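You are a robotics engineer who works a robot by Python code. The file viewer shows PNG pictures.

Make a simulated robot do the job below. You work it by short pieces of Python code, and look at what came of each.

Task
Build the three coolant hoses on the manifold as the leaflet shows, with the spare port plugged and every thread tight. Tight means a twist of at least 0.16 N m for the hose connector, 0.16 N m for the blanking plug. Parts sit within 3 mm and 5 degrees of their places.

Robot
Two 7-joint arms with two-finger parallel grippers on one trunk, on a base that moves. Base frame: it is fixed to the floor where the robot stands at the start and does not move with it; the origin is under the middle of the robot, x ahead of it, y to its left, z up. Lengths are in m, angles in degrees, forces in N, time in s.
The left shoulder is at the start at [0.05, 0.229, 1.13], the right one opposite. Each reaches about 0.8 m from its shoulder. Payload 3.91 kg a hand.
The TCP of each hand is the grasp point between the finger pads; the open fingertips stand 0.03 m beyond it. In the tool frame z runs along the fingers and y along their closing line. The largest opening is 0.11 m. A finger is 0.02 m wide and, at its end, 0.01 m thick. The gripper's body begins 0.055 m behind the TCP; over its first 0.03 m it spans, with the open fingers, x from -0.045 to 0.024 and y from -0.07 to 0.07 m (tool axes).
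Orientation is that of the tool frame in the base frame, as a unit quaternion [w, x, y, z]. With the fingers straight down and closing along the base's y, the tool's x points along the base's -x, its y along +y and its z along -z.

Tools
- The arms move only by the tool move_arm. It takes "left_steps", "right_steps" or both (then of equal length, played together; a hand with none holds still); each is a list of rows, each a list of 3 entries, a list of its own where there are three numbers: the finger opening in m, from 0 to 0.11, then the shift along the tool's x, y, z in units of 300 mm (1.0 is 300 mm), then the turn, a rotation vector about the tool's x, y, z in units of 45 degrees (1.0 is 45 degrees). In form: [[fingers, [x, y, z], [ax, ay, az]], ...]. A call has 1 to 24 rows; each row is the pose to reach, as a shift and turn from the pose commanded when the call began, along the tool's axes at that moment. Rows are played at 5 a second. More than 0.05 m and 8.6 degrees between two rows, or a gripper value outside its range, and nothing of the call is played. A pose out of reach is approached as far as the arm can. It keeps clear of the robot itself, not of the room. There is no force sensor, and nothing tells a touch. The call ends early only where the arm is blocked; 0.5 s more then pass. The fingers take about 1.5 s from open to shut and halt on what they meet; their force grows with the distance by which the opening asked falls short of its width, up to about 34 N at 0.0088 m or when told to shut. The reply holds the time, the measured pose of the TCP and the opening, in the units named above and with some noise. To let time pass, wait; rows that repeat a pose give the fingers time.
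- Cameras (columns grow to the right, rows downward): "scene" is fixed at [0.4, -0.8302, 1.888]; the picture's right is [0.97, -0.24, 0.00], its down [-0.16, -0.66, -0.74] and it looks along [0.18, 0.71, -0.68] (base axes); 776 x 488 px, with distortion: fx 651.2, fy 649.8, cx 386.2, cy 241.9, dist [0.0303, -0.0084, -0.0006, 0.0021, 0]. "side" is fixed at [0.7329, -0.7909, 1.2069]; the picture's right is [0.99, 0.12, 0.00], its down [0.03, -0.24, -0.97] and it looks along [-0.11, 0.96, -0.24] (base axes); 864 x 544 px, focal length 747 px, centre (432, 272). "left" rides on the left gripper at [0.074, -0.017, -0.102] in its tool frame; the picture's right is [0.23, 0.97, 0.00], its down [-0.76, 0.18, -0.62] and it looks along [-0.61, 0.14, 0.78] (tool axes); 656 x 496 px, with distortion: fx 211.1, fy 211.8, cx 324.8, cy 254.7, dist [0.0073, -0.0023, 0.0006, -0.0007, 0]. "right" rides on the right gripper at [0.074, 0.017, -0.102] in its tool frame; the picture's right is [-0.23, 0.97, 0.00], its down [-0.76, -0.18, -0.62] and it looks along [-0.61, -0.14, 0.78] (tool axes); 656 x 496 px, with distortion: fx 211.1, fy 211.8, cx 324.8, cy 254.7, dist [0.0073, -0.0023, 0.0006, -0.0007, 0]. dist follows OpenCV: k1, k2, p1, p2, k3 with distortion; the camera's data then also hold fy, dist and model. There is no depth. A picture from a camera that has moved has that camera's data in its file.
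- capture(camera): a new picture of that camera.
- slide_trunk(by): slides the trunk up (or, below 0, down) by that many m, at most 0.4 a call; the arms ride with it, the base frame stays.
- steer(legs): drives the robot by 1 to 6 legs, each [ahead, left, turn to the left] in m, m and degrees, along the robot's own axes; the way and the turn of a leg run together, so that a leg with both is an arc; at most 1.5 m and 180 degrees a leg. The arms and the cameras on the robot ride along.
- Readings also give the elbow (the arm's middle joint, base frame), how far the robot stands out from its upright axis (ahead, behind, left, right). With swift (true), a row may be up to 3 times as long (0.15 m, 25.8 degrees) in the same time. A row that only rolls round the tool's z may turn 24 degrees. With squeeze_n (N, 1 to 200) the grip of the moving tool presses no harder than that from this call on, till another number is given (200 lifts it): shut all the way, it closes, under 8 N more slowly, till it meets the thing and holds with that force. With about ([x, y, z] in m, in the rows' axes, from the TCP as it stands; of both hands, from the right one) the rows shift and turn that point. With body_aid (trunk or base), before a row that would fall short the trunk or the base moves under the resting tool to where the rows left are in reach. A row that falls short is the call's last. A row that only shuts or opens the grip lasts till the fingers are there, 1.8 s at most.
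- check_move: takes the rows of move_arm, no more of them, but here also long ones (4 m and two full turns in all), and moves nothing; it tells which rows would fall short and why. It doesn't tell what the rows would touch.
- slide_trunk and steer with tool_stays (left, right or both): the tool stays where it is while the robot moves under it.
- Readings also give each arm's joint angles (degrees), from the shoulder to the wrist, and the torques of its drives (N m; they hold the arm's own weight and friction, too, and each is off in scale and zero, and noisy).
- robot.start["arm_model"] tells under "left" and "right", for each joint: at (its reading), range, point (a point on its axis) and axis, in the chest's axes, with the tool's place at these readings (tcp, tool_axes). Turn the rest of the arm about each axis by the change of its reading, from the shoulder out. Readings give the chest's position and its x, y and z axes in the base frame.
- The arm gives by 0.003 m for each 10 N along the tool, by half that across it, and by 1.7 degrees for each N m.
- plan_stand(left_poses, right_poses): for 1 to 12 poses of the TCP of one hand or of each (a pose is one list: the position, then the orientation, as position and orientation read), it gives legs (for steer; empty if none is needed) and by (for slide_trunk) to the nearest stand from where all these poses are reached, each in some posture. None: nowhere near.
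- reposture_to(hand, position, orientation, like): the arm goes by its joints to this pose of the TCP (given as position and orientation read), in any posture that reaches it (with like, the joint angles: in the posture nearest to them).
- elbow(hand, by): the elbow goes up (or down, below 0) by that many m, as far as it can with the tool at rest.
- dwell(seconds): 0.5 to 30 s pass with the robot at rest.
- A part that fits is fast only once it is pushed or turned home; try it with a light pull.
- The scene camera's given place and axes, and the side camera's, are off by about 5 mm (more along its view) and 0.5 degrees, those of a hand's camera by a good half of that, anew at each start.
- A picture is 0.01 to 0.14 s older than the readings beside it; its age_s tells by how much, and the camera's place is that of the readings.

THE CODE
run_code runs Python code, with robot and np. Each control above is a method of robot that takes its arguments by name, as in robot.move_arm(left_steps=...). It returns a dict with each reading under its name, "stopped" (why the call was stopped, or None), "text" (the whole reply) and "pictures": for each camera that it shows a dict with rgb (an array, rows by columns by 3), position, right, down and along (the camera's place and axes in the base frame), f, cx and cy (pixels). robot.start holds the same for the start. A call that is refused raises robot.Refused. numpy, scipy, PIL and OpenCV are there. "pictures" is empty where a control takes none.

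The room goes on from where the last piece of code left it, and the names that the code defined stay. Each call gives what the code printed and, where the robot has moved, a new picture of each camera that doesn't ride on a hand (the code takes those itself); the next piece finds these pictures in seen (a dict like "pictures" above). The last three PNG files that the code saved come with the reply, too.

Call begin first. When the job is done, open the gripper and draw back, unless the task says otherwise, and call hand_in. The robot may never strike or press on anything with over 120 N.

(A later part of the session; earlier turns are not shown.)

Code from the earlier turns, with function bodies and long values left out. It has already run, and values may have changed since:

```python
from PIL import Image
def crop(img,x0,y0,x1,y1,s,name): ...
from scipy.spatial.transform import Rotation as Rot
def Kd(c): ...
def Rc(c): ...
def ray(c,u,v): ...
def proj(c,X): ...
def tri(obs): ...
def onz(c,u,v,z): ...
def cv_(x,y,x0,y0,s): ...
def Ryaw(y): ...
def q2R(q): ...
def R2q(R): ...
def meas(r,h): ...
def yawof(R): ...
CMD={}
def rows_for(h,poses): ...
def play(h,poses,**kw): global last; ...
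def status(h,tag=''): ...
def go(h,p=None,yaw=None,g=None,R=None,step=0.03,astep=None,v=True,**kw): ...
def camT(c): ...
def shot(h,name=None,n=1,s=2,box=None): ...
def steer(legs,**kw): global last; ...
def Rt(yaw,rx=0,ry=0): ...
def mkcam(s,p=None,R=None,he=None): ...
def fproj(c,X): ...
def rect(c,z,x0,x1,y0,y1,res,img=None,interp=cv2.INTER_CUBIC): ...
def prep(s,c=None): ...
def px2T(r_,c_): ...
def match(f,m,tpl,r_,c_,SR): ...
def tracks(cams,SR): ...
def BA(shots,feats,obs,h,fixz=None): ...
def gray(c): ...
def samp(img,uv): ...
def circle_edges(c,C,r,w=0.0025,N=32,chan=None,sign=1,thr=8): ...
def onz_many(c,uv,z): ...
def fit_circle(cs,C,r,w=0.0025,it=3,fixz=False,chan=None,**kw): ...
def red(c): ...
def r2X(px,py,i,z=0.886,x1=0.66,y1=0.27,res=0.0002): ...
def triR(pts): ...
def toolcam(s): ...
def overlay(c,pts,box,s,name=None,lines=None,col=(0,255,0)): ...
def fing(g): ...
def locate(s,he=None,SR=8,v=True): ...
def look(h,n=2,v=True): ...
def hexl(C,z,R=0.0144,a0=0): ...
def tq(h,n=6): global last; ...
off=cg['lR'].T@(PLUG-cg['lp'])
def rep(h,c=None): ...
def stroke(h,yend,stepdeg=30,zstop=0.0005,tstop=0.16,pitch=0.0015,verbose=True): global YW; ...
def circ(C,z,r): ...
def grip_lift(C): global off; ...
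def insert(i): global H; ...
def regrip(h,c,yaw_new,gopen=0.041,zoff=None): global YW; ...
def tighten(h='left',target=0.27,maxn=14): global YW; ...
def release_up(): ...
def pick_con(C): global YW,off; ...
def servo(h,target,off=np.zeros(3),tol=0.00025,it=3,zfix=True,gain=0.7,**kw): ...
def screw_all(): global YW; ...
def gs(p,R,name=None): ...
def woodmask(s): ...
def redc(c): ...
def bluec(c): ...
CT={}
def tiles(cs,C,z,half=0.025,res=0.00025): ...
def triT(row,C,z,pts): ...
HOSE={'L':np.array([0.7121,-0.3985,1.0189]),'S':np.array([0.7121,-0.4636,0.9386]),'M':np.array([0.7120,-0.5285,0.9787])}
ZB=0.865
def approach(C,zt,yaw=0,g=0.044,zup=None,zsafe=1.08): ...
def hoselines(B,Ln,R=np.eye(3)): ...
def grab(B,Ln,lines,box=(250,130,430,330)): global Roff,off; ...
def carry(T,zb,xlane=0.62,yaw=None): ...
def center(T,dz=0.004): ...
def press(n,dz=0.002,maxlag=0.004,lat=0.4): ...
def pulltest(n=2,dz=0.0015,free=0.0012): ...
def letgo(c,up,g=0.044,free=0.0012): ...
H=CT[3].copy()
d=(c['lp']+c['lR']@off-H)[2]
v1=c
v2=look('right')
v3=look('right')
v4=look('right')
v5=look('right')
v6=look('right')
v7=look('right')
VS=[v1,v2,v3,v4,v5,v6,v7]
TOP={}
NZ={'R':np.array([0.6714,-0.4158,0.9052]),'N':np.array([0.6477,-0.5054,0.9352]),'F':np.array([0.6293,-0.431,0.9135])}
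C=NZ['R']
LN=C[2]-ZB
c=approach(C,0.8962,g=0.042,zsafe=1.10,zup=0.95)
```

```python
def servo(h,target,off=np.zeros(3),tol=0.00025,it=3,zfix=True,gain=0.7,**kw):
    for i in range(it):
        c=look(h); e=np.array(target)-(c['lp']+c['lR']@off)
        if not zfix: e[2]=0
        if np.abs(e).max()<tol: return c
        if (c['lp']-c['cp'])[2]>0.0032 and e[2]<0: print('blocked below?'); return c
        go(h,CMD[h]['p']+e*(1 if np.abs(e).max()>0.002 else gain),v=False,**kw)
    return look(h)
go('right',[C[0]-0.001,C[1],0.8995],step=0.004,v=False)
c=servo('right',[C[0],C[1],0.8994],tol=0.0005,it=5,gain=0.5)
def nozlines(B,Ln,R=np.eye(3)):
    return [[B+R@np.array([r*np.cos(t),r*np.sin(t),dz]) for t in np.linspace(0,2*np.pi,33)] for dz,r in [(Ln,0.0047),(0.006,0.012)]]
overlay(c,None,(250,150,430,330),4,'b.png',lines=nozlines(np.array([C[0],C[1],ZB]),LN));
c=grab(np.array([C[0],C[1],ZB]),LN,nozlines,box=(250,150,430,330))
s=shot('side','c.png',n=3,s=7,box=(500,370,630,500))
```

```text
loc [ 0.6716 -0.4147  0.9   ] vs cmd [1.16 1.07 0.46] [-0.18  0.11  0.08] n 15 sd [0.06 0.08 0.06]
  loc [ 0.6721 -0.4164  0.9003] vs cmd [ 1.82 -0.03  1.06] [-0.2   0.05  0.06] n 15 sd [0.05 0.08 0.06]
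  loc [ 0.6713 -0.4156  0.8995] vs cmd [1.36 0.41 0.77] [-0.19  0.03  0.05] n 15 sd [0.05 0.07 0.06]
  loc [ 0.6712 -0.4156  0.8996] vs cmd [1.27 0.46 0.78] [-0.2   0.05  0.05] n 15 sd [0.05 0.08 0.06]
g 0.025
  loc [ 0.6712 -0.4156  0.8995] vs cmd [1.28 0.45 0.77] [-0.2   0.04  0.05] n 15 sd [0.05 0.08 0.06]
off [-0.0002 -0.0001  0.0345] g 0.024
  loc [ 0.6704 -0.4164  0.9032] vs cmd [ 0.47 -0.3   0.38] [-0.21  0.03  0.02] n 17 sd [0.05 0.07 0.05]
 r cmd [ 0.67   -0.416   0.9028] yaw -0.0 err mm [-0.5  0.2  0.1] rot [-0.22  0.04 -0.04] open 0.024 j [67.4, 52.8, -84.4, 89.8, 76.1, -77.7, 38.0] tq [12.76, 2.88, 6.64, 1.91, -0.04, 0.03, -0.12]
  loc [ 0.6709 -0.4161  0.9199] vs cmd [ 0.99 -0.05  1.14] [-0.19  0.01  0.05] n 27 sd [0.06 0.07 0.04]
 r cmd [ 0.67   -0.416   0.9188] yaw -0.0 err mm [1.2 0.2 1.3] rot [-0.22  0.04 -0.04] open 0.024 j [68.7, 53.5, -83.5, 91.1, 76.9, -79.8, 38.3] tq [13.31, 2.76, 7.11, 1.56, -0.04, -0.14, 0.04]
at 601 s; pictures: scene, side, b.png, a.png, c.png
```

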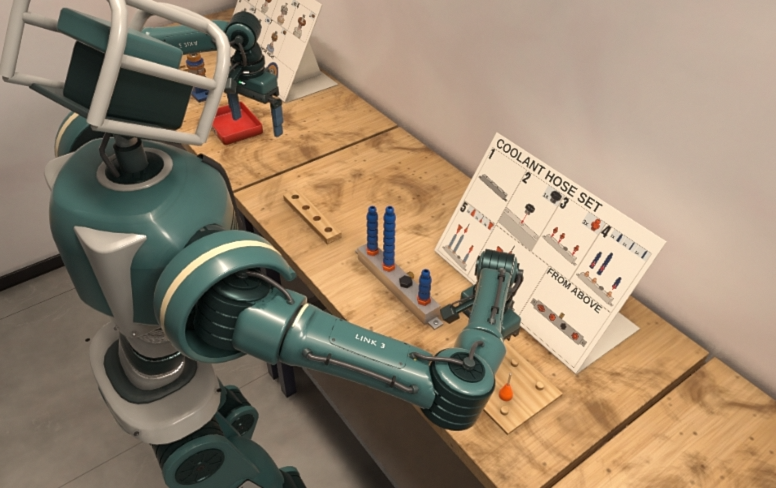

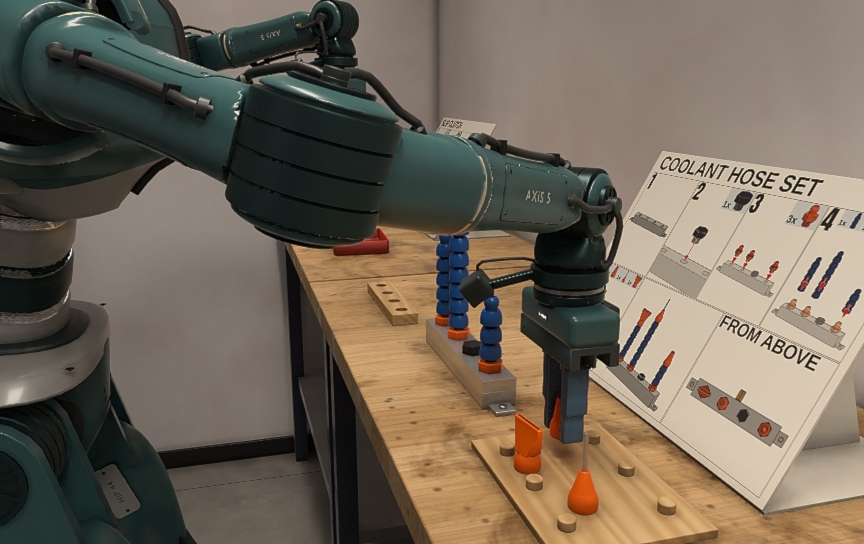

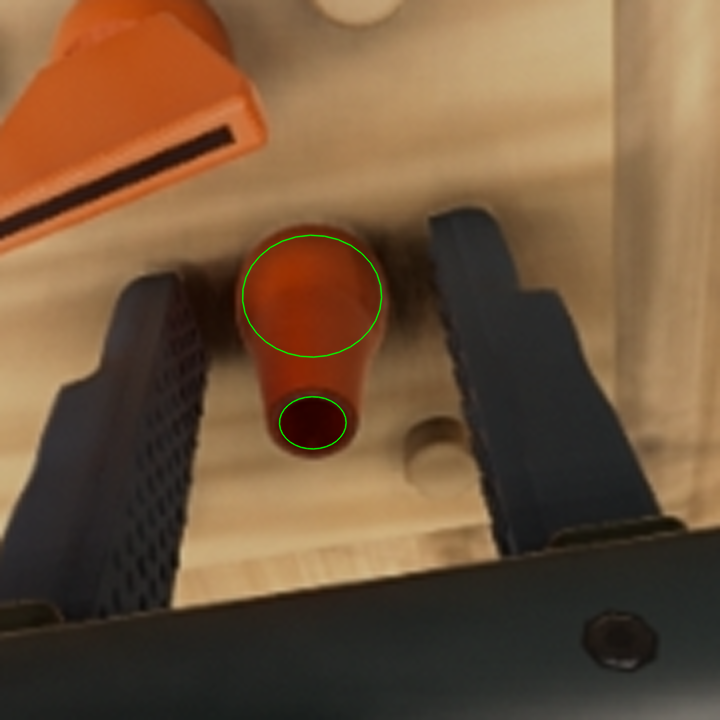

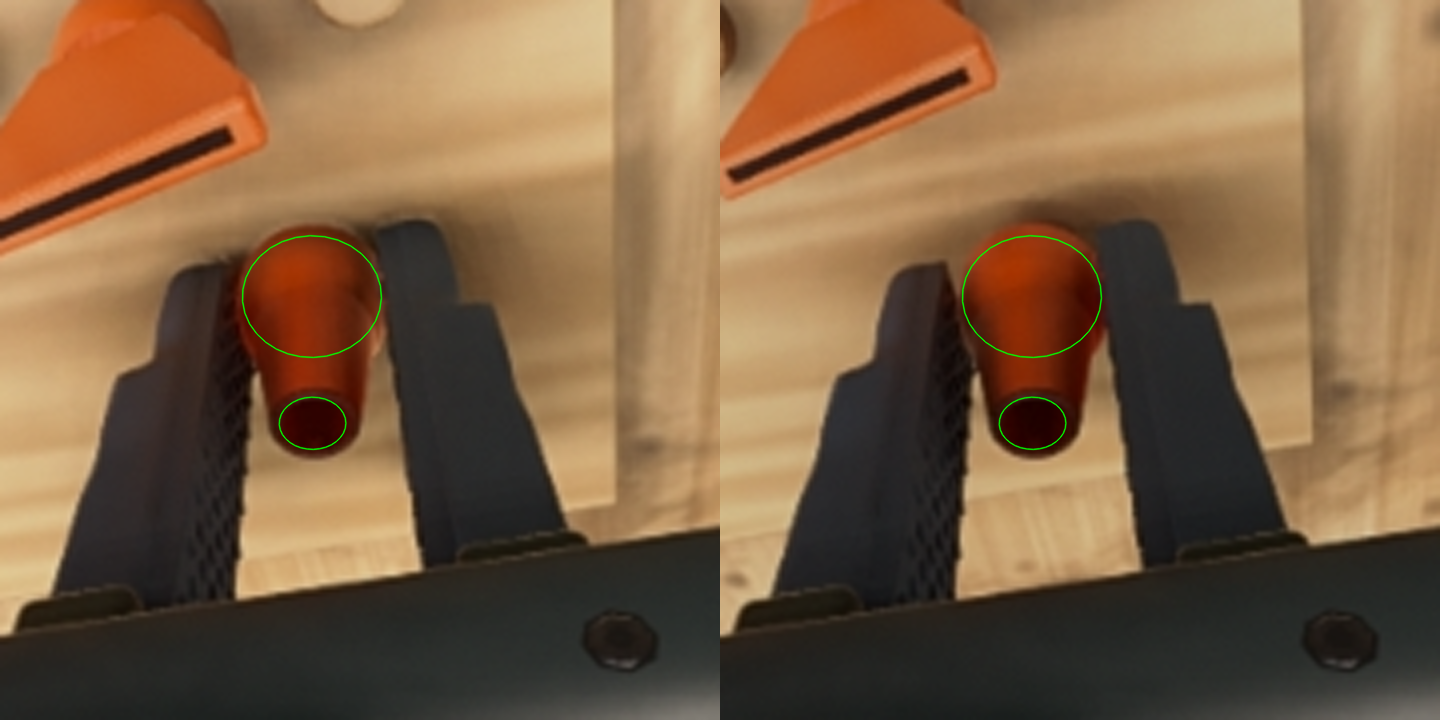

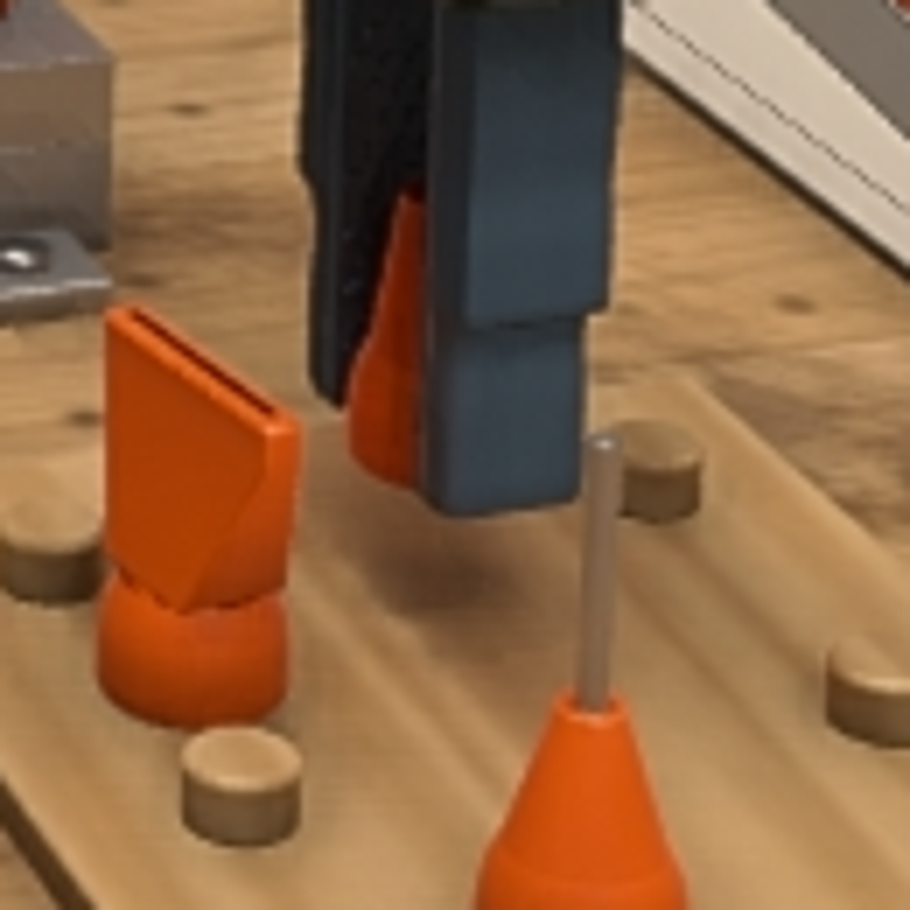

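```python
H=TOP[3].copy()
carry(H,1.005,xlane=0.67)
c=center(H,dz=0.002)
c=press(11,maxlag=0.0035)
d=(c['lp']+c['lR']@off-H)[2]
overlay(c,None,(250,130,430,330),4,'a.png',lines=nozlines(c['lp']+c['lR']@off,LN,c['lR']@Roff))
s=shot('side','b.png',n=3,s=7,box=(430,220,550,370))
```

```text
loc [ 0.6582 -0.254   1.0191] vs cmd [ 1.04 -0.49  1.5 ] [ 0.12 -0.21  0.04] n 51 sd [0.2  0.11 0.1 ]
  loc [ 0.6574 -0.2536  1.018 ] vs cmd [ 1.01 -0.34  1.21] [ 0.12 -0.23  0.04] n 49 sd [0.2  0.11 0.1 ]
  loc [ 0.6573 -0.2535  1.018 ] vs cmd [ 1.23 -0.31  1.42] [ 0.13 -0.24  0.05] n 48 sd [0.19 0.11 0.1 ]
  loc [ 0.6566 -0.2529  1.0181] vs cmd [0.84 0.26 1.75] [ 0.13 -0.26  0.05] n 48 sd [0.2  0.11 0.1 ]
  loc [ 0.6566 -0.2529  1.0179] vs cmd [0.7  0.68 1.82] [ 0.13 -0.19  0.06] n 48 sd [0.2  0.11 0.1 ]
  yaw 360 part-H [-0.33  0.79 -0.75] lag [0.6 0.8 0.8] rot [ 0.11 -0.19  0.05] n 46 g 0.024 tq [13.94, 0.11, 6.93, 1.14, -0.14, 0.11, -0.03] j7 62.2
  yaw 360 part-H [ 0.49  0.2  -2.29] lag [1.3 0.5 1.3] rot [ 0.13 -0.18  0.04] n 46 g 0.024 tq [13.82, 0.35, 7.15, 1.2, -0.06, 0.06, 0.0] j7 62.0
  yaw 360 part-H [-0.26  0.79 -4.35] lag [0.8 1.2 1.2] rot [ 0.12 -0.17  0.06] n 47 g 0.024 tq [14.19, 0.21, 6.92, 1.12, -0.13, 0.06, 0.03] j7 62.1
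  yaw 360 part-H [-0.06 -0.23 -5.85] lag [0.8 0.5 1.7] rot [ 0.19 -0.31  0.05] n 46 g 0.024 tq [13.41, 1.2, 6.51, 1.29, -0.2, -0.14, -0.03] j7 61.9
  yaw 360 part-H [ 0.21 -0.31 -7.24] lag [1.1 0.3 2.3] rot [ 0.2  -0.26  0.07] n 45 g 0.024 tq [12.68, 0.91, 5.81, 0.72, -0.31, -0.06, -0.03] j7 61.7
  yaw 360 part-H [ 0.06 -0.06 -7.61] lag [0.9 0.6 3.9] rot [ 0.17 -0.32  0.03] n 46 g 0.024 tq [12.16, 0.37, 4.81, 0.95, -0.28, 0.08, 0.1] j7 61.8
at 611 s; pictures: scene, side, a.png, b.png
```

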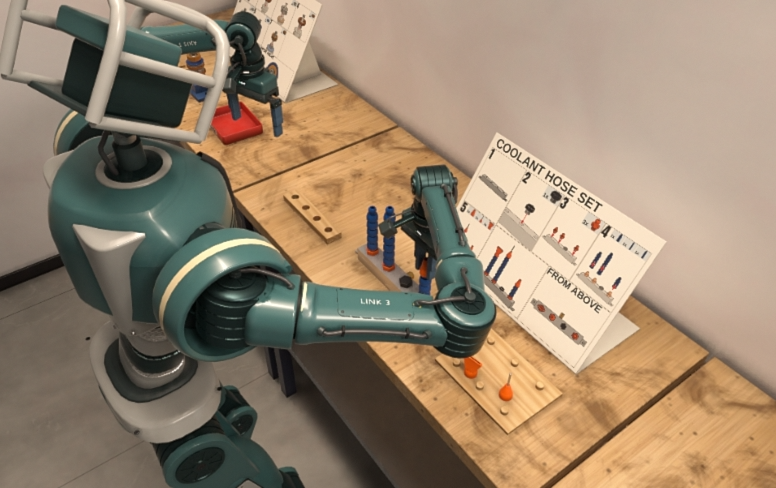

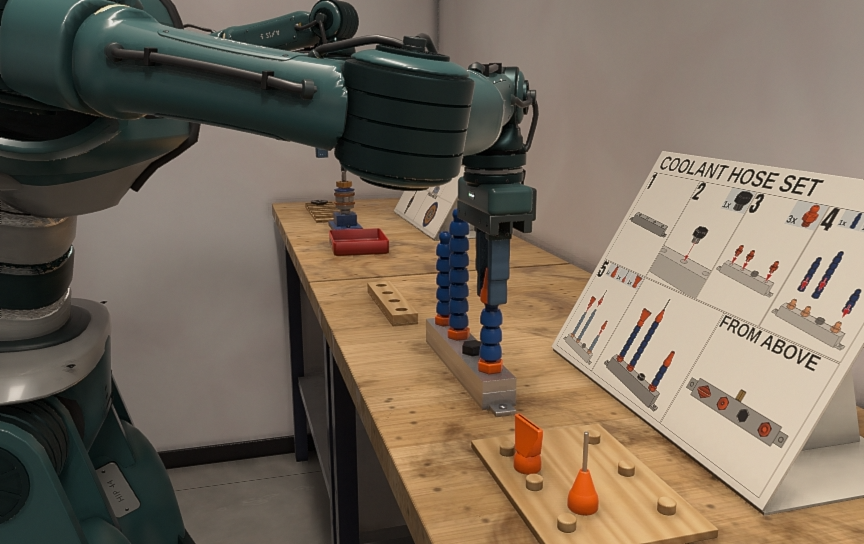

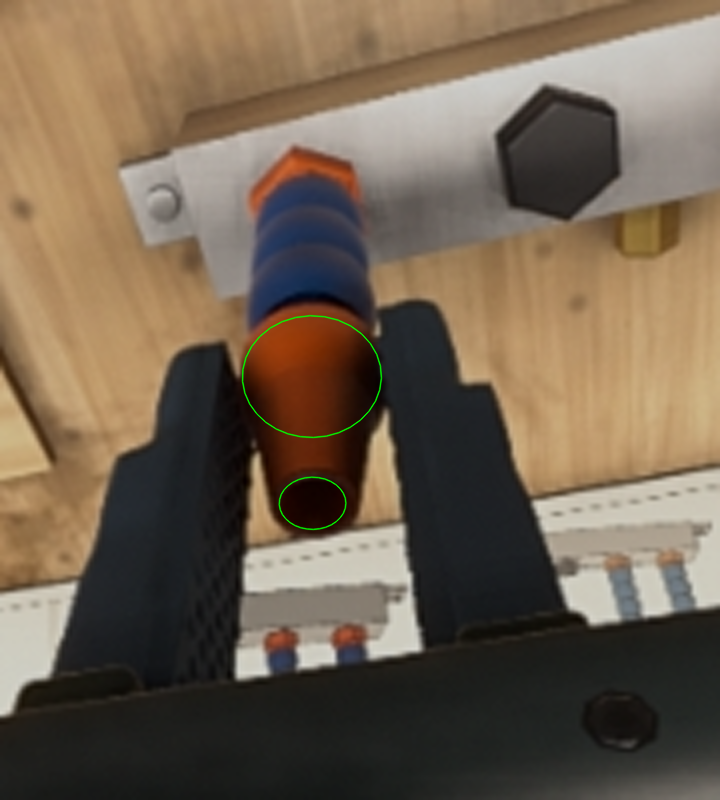

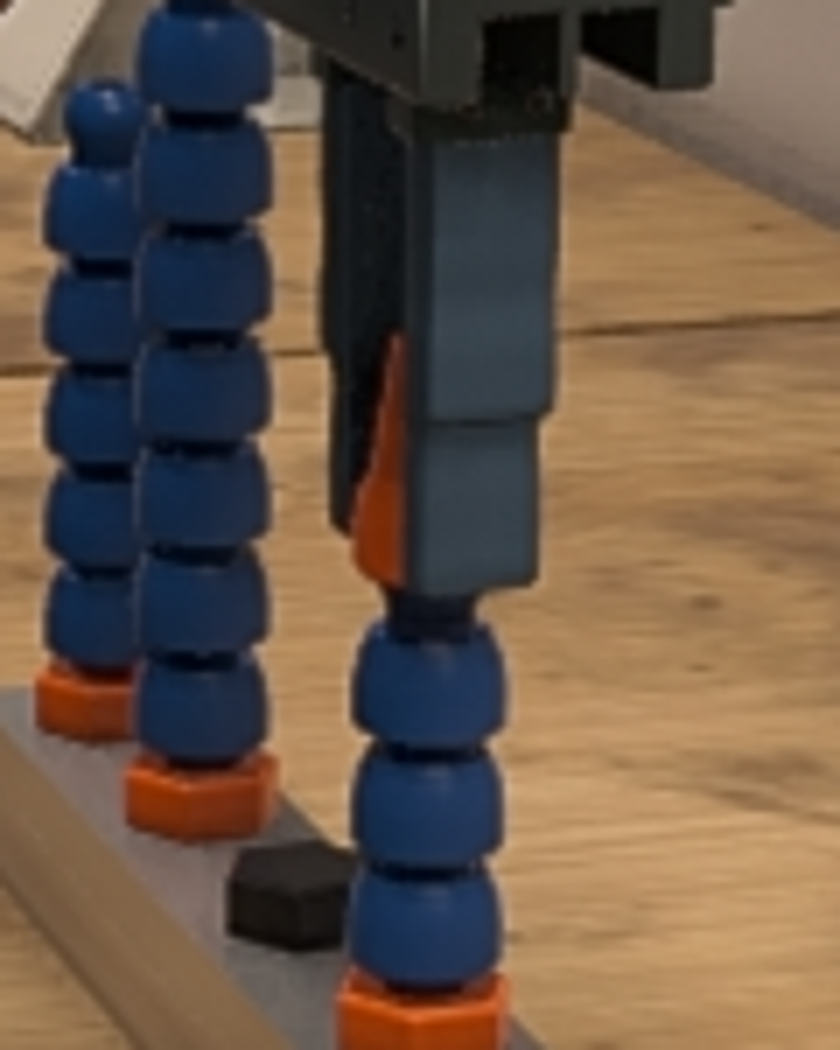

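```python
c=press(5,dz=0.0015,maxlag=0.0105)
overlay(c,None,(250,130,430,330),4,'a.png',lines=nozlines(c['lp']+c['lR']@off,LN,c['lR']@Roff))
s=shot('side','b.png',n=3,s=7,box=(430,220,550,370))
```

```text
yaw 360 part-H [ 0.14  0.05 -8.11] lag [0.9 0.7 4.9] rot [ 0.12 -0.39  0.04] n 45 g 0.024 tq [10.05, -0.01, 4.19, 0.37, -0.25, 0.28, -0.02] j7 61.8
  yaw 360 part-H [ 0.35  0.05 -9.15] lag [1.1 0.7 5.4] rot [ 0.11 -0.36  0.03] n 45 g 0.024 tq [10.17, -0.07, 3.65, 0.72, -0.21, 0.27, 0.03] j7 61.8
  yaw 360 part-H [ 0.36  0.05 -9.2 ] lag [1.2 0.7 6.9] rot [ 0.1  -0.35  0.03] n 45 g 0.024 tq [9.37, 0.05, 3.4, 0.41, -0.33, 0.46, 0.0] j7 61.8
  yaw 360 part-H [ 0.26  0.07 -9.7 ] lag [1.  0.7 7.9] rot [ 0.1  -0.45  0.03] n 45 g 0.024 tq [8.69, 0.08, 2.71, 0.31, -0.27, 0.46, -0.05] j7 61.8
  yaw 360 part-H [  0.37   0.07 -10.26] lag [1.1 0.7 8.8] rot [ 0.1  -0.47  0.02] n 45 g 0.024 tq [7.9, -0.29, 2.26, 0.32, -0.29, 0.51, 0.0] j7 61.8
at 613 s; pictures: scene, side, a.png, b.png
```

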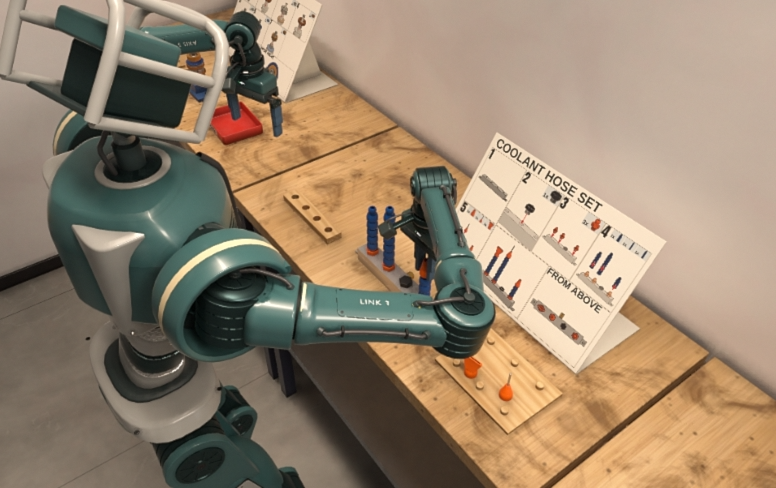

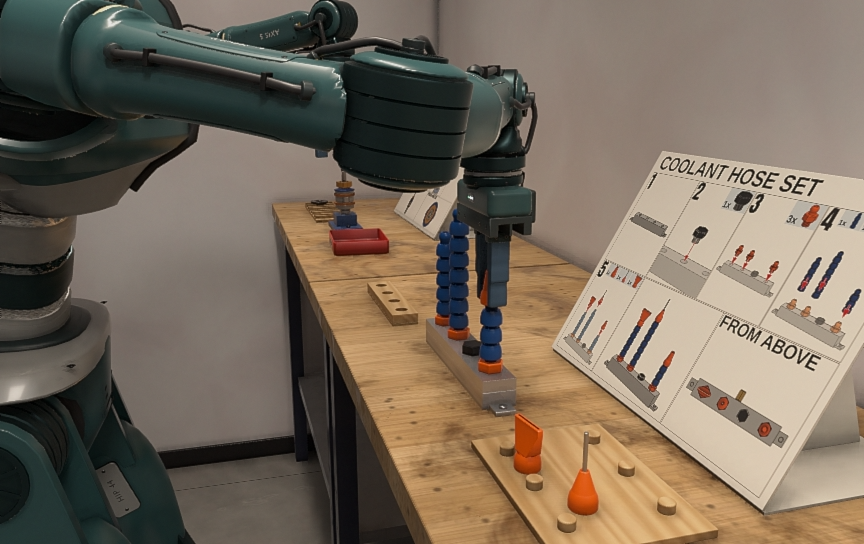

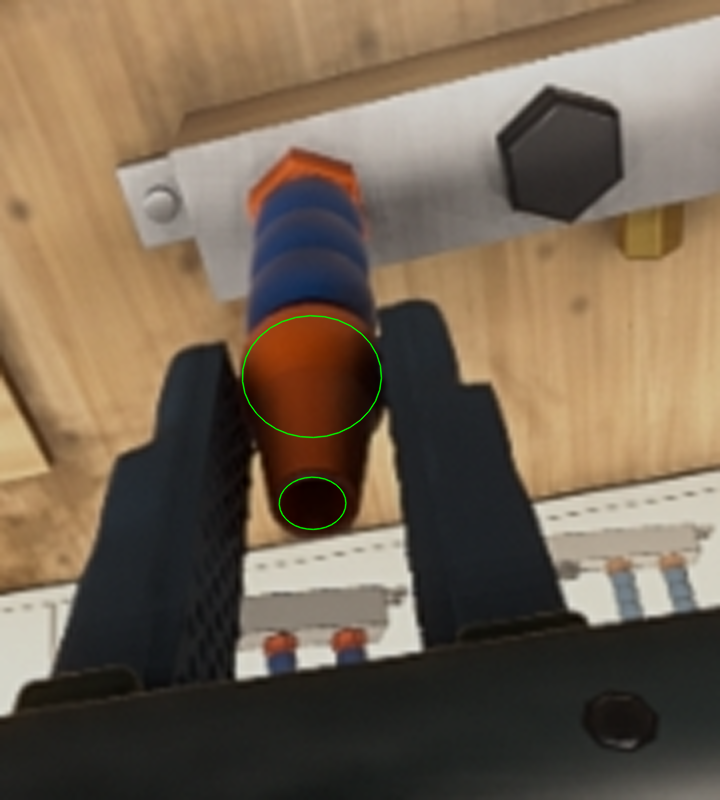

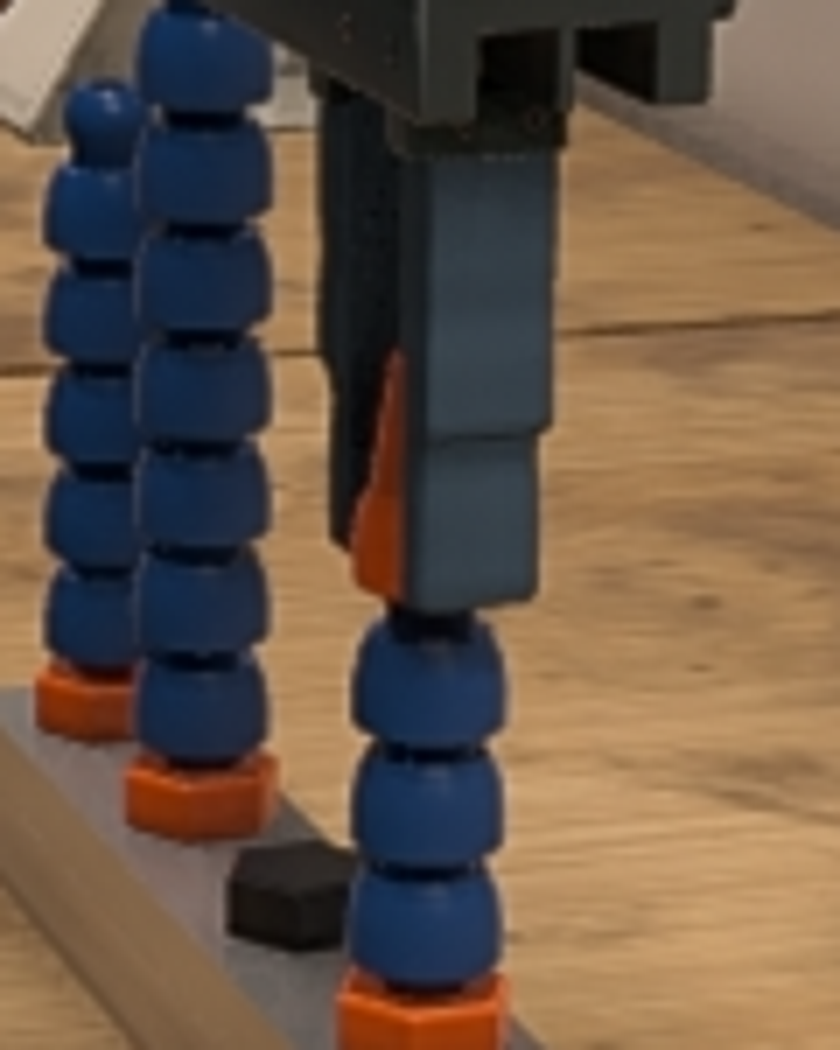

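```python
def pushhome(n,dz=0.0015,maxlag=0.018,seat=-0.013):
    h='right'; still=0; c=look(h,v=False)
    for k in range(n):
        z0=c['lp'][2]
        go(h,CMD[h]['p']+[0,0,-dz],v=False); c=rep(h)
        d=(c['lp']+c['lR']@off-H)[2]; lag=(c['lp']-c['cp'])[2]
        still=still+1 if (d<seat and z0-c['lp'][2]<0.0002) else 0
        if lag>maxlag or (still>=2 and lag>0.009): break
    return c
c=pushhome(8)
overlay(c,None,(250,130,430,330),4,'a.png',lines=nozlines(c['lp']+c['lR']@off,LN,c['lR']@Roff))
s=shot('side','b.png',n=3,s=7,box=(430,220,550,370))
```

```text
yaw 360 part-H [  0.36   0.09 -13.84] lag [1.1 0.8 6.7] rot [ 0.1  -0.36  0.03] n 45 g 0.024 tq [9.08, 0.08, 3.2, 0.58, -0.32, 0.46, 0.03] j7 61.8
  yaw 360 part-H [  0.25   0.13 -14.46] lag [1.  0.8 7.6] rot [ 0.09 -0.46  0.03] n 45 g 0.024 tq [8.91, 0.04, 2.8, 0.53, -0.29, 0.48, -0.05] j7 61.7
  yaw 360 part-H [  0.33   0.14 -14.65] lag [1.1 0.8 8.9] rot [ 0.04 -0.47  0.03] n 45 g 0.024 tq [8.32, 0.49, 2.41, 0.69, -0.3, 0.73, 0.02] j7 62.0
  yaw 360 part-H [  0.26   0.14 -14.65] lag [ 0.9  0.8 10.4] rot [ 0.07 -0.57  0.04] n 47 g 0.024 tq [5.66, 0.07, 1.29, 0.14, -0.37, 0.8, -0.01] j7 62.0
at 615 s; pictures: scene, side, a.png, b.png
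```

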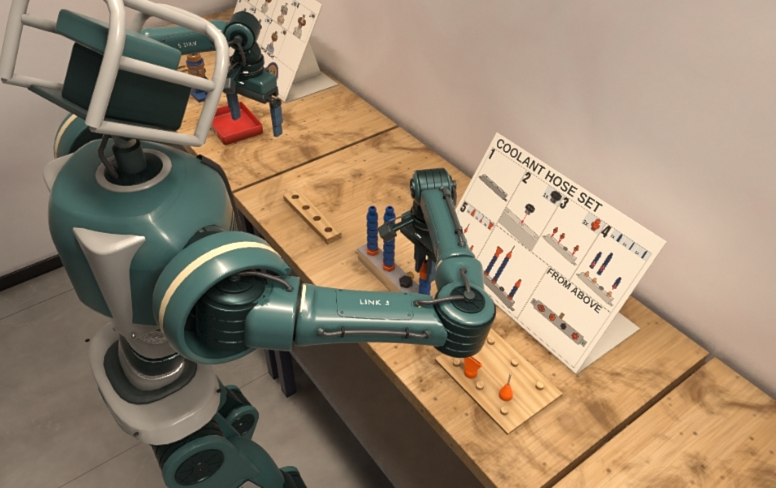

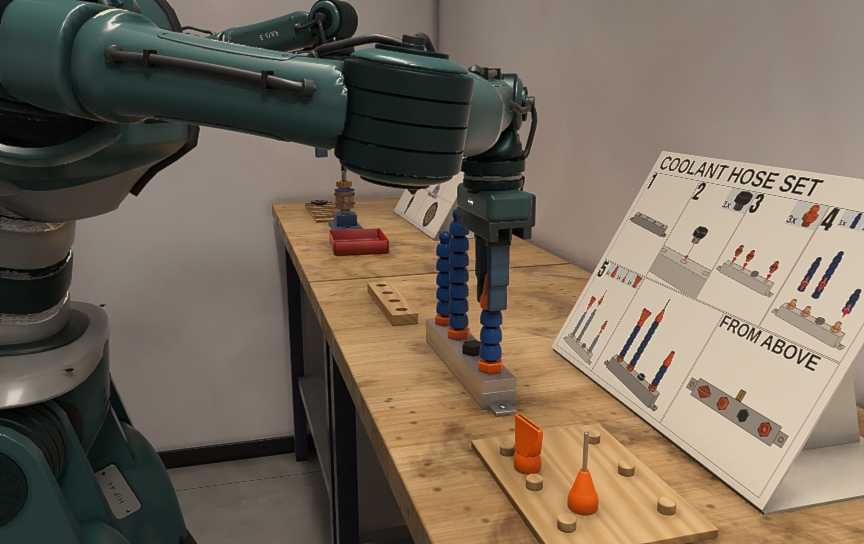

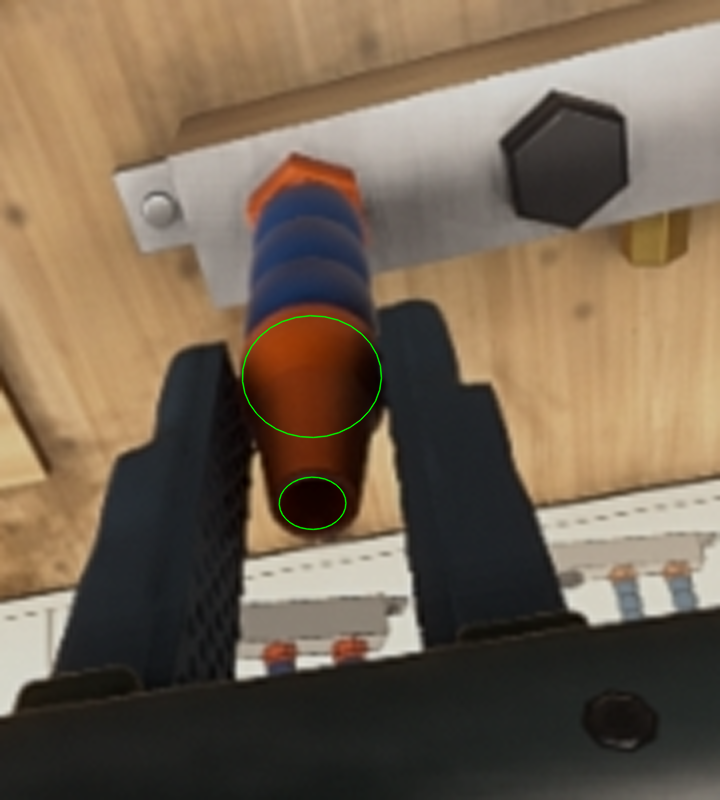

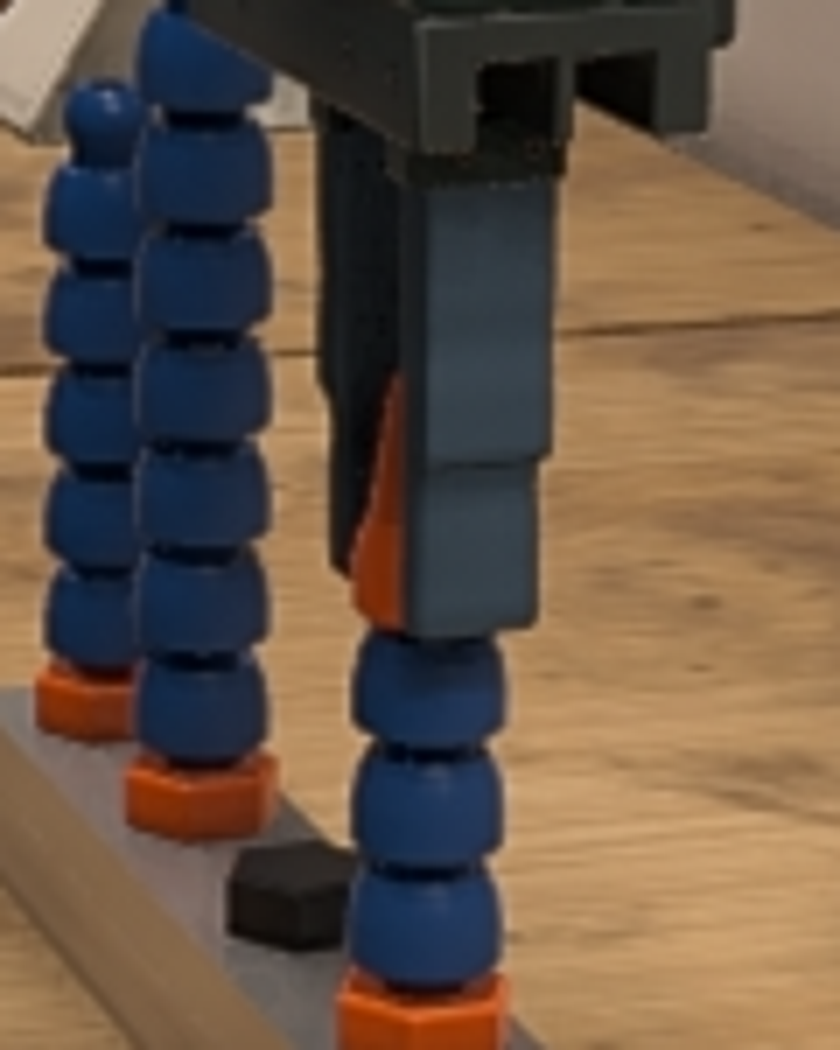

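```python
for k in range(2):
    go('right',CMD['right']['p']+[0,0,-0.0015],v=False); c=rep('right')
c=pulltest(2,free=0.0012)
overlay(c,None,(250,130,430,330),4,'a.png',lines=nozlines(c['lp']+c['lR']@off,LN,c['lR']@Roff))
s=shot('side','b.png',n=3,s=7,box=(430,220,550,370))
```

```text
yaw 360 part-H [  0.36   0.08 -14.78] lag [ 1.   0.7 11.8] rot [ 0.18 -0.62  0.05] n 45 g 0.024 tq [5.66, 0.21, 0.52, 0.0, -0.1, 0.15, 0.01] j7 61.9
  yaw 360 part-H [  0.34   0.05 -14.82] lag [ 1.1  0.7 13.2] rot [ 0.15 -0.39  0.04] n 47 g 0.024 tq [4.57, 0.28, -0.39, -0.32, -0.37, 0.44, -0.04] j7 61.9
  yaw 360 part-H [  0.3   -0.03 -14.8 ] lag [1.3 0.7 1.2] rot [ 0.04 -0.01  0.05] n 44 g 0.024 tq [13.9, 0.18, 6.17, 0.98, -0.06, -0.08, -0.04] j7 61.9
  yaw 360 part-H [  0.13  -0.15 -14.75] lag [ 1.2  0.6 -0.2] rot [0.02 0.13 0.05] n 45 g 0.024 tq [15.69, 0.42, 7.65, 1.51, -0.01, -0.22, 0.03] j7 61.9
  yaw 360 part-H [  0.04  -0.19 -14.66] lag [ 1.1  0.5 -1.6] rot [0.01 0.14 0.08] n 46 g 0.024 tq [15.54, 0.85, 8.41, 0.65, -0.44, -0.1, -0.03] j7 61.8
rose by 0.14 mm
at 618 s; pictures: scene, side, a.png, b.png
```

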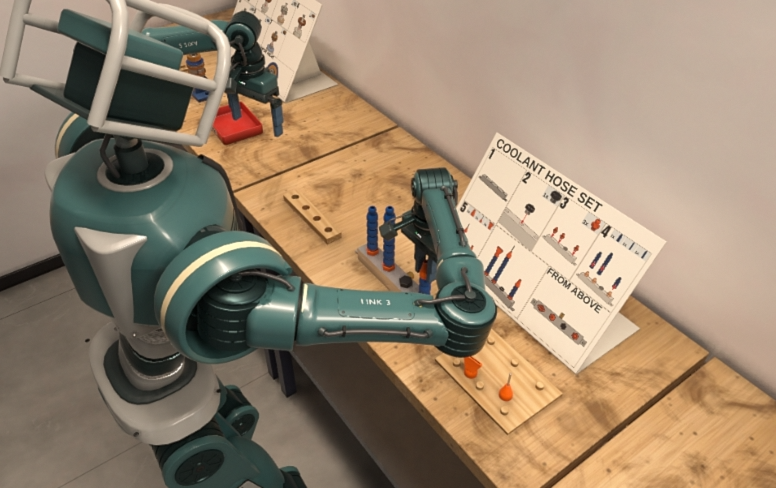

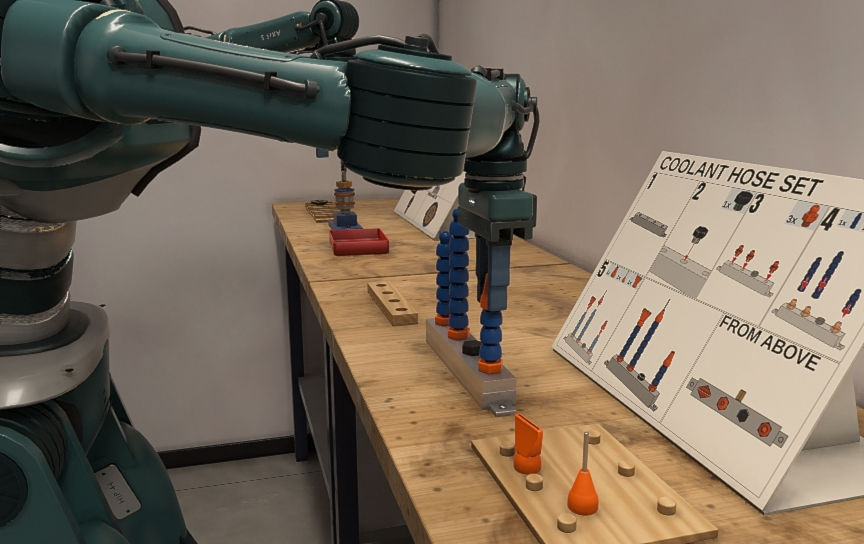

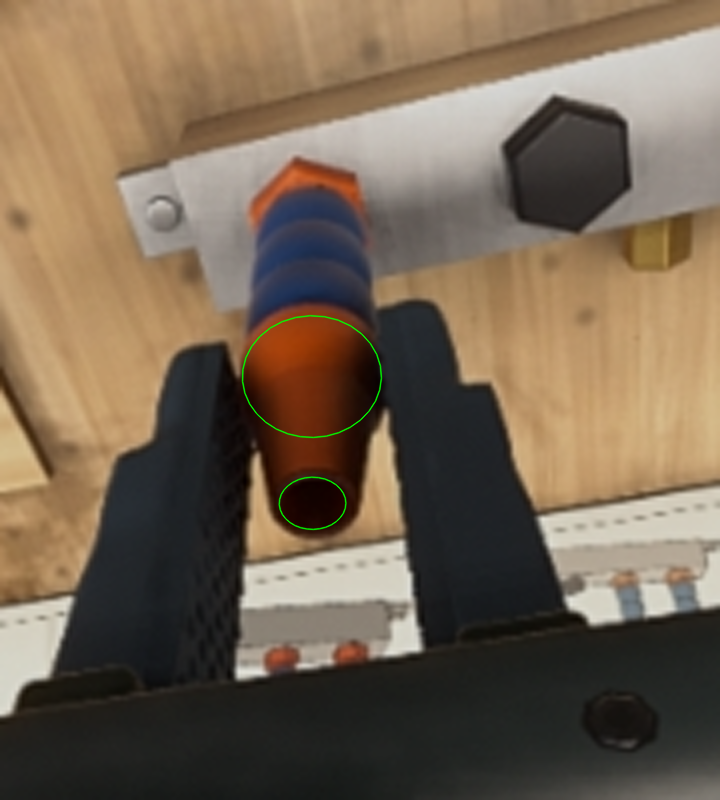

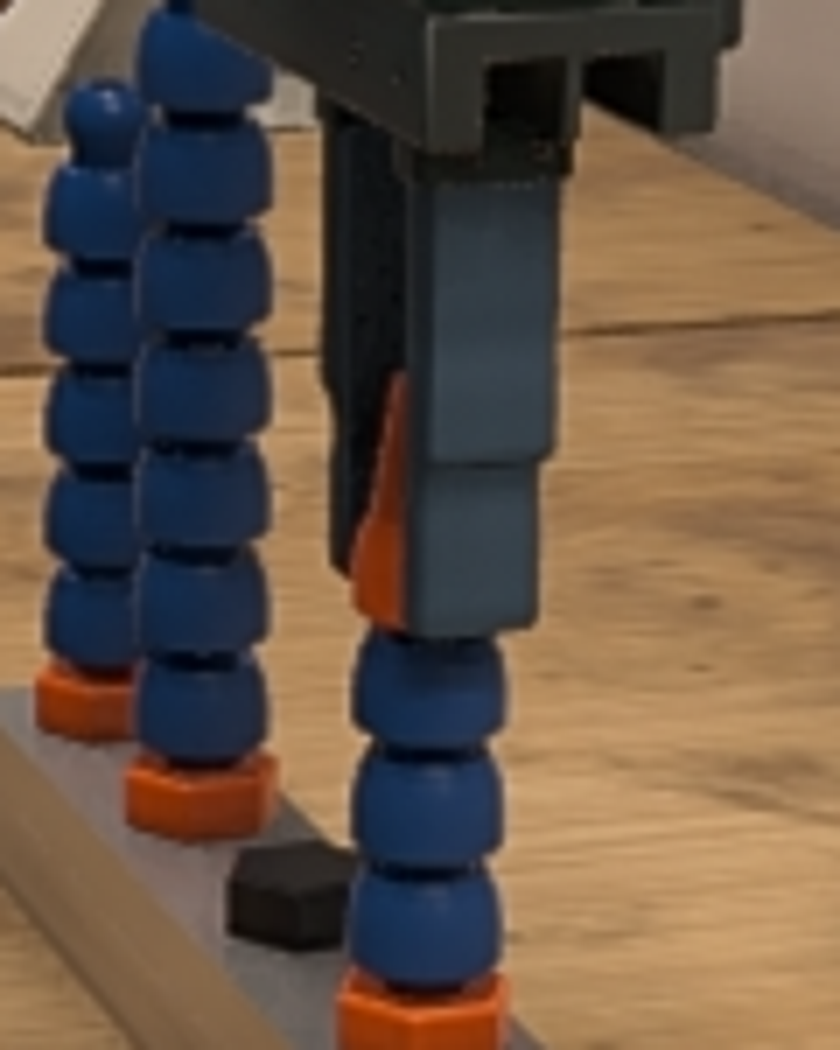

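```python
c=letgo(c,0.06,g=0.042)
overlay(c,None,(250,100,430,300),4,'a.png',lines=nozlines(H-[0,0,0.0147],LN))
C=NZ['F']; LN=C[2]-ZB
def flatlines(B,Ln,R=np.eye(3),a0=9.2):
    d=Rot.from_euler('z',a0,degrees=True).apply([0,0.017,0])
    return [[B+R@np.array([0.012*np.cos(t),0.012*np.sin(t),0.006]) for t in np.linspace(0,2*np.pi,33)],[B+R@(d+[0,0,Ln]),B+R@(-d+[0,0,Ln])]]
go('right',[0.657,-0.30,1.09],v=False)
go('right',[C[0],C[1],1.05],yaw=99.2,v=False)
go('right',[C[0],C[1],0.96],step=0.02,v=False)
c=servo('right',[C[0],C[1],0.96],tol=0.0008,it=2)
overlay(c,None,(250,100,430,300),5,'b.png',lines=flatlines(np.array([C[0],C[1],ZB]),LN));
s=shot('side','c.png',n=3,s=7,box=(430,220,550,370))
```

```text
loc [ 0.657  -0.2543  1.0599] vs cmd [ 1.   -0.11  0.08] [ 0.18 -0.03  0.09] n 46 sd [0.25 0.16 0.11]
  loc [ 0.6316 -0.4299  0.9599] vs cmd [ 2.32  1.09 -0.11] [0.06 0.09 0.1 ] n 24 sd [0.16 0.12 0.11]
  loc [ 0.6283 -0.4315  0.9602] vs cmd [1.28 0.62 0.11] [0.08 0.02 0.08] n 22 sd [0.17 0.12 0.11]
  loc [ 0.6297 -0.4312  0.9601] vs cmd [2.   0.54 0.11] [0.06 0.1  0.09] n 24 sd [0.16 0.12 0.11]
at 627 s; pictures: scene, side, a.png, b.png, c.png
```

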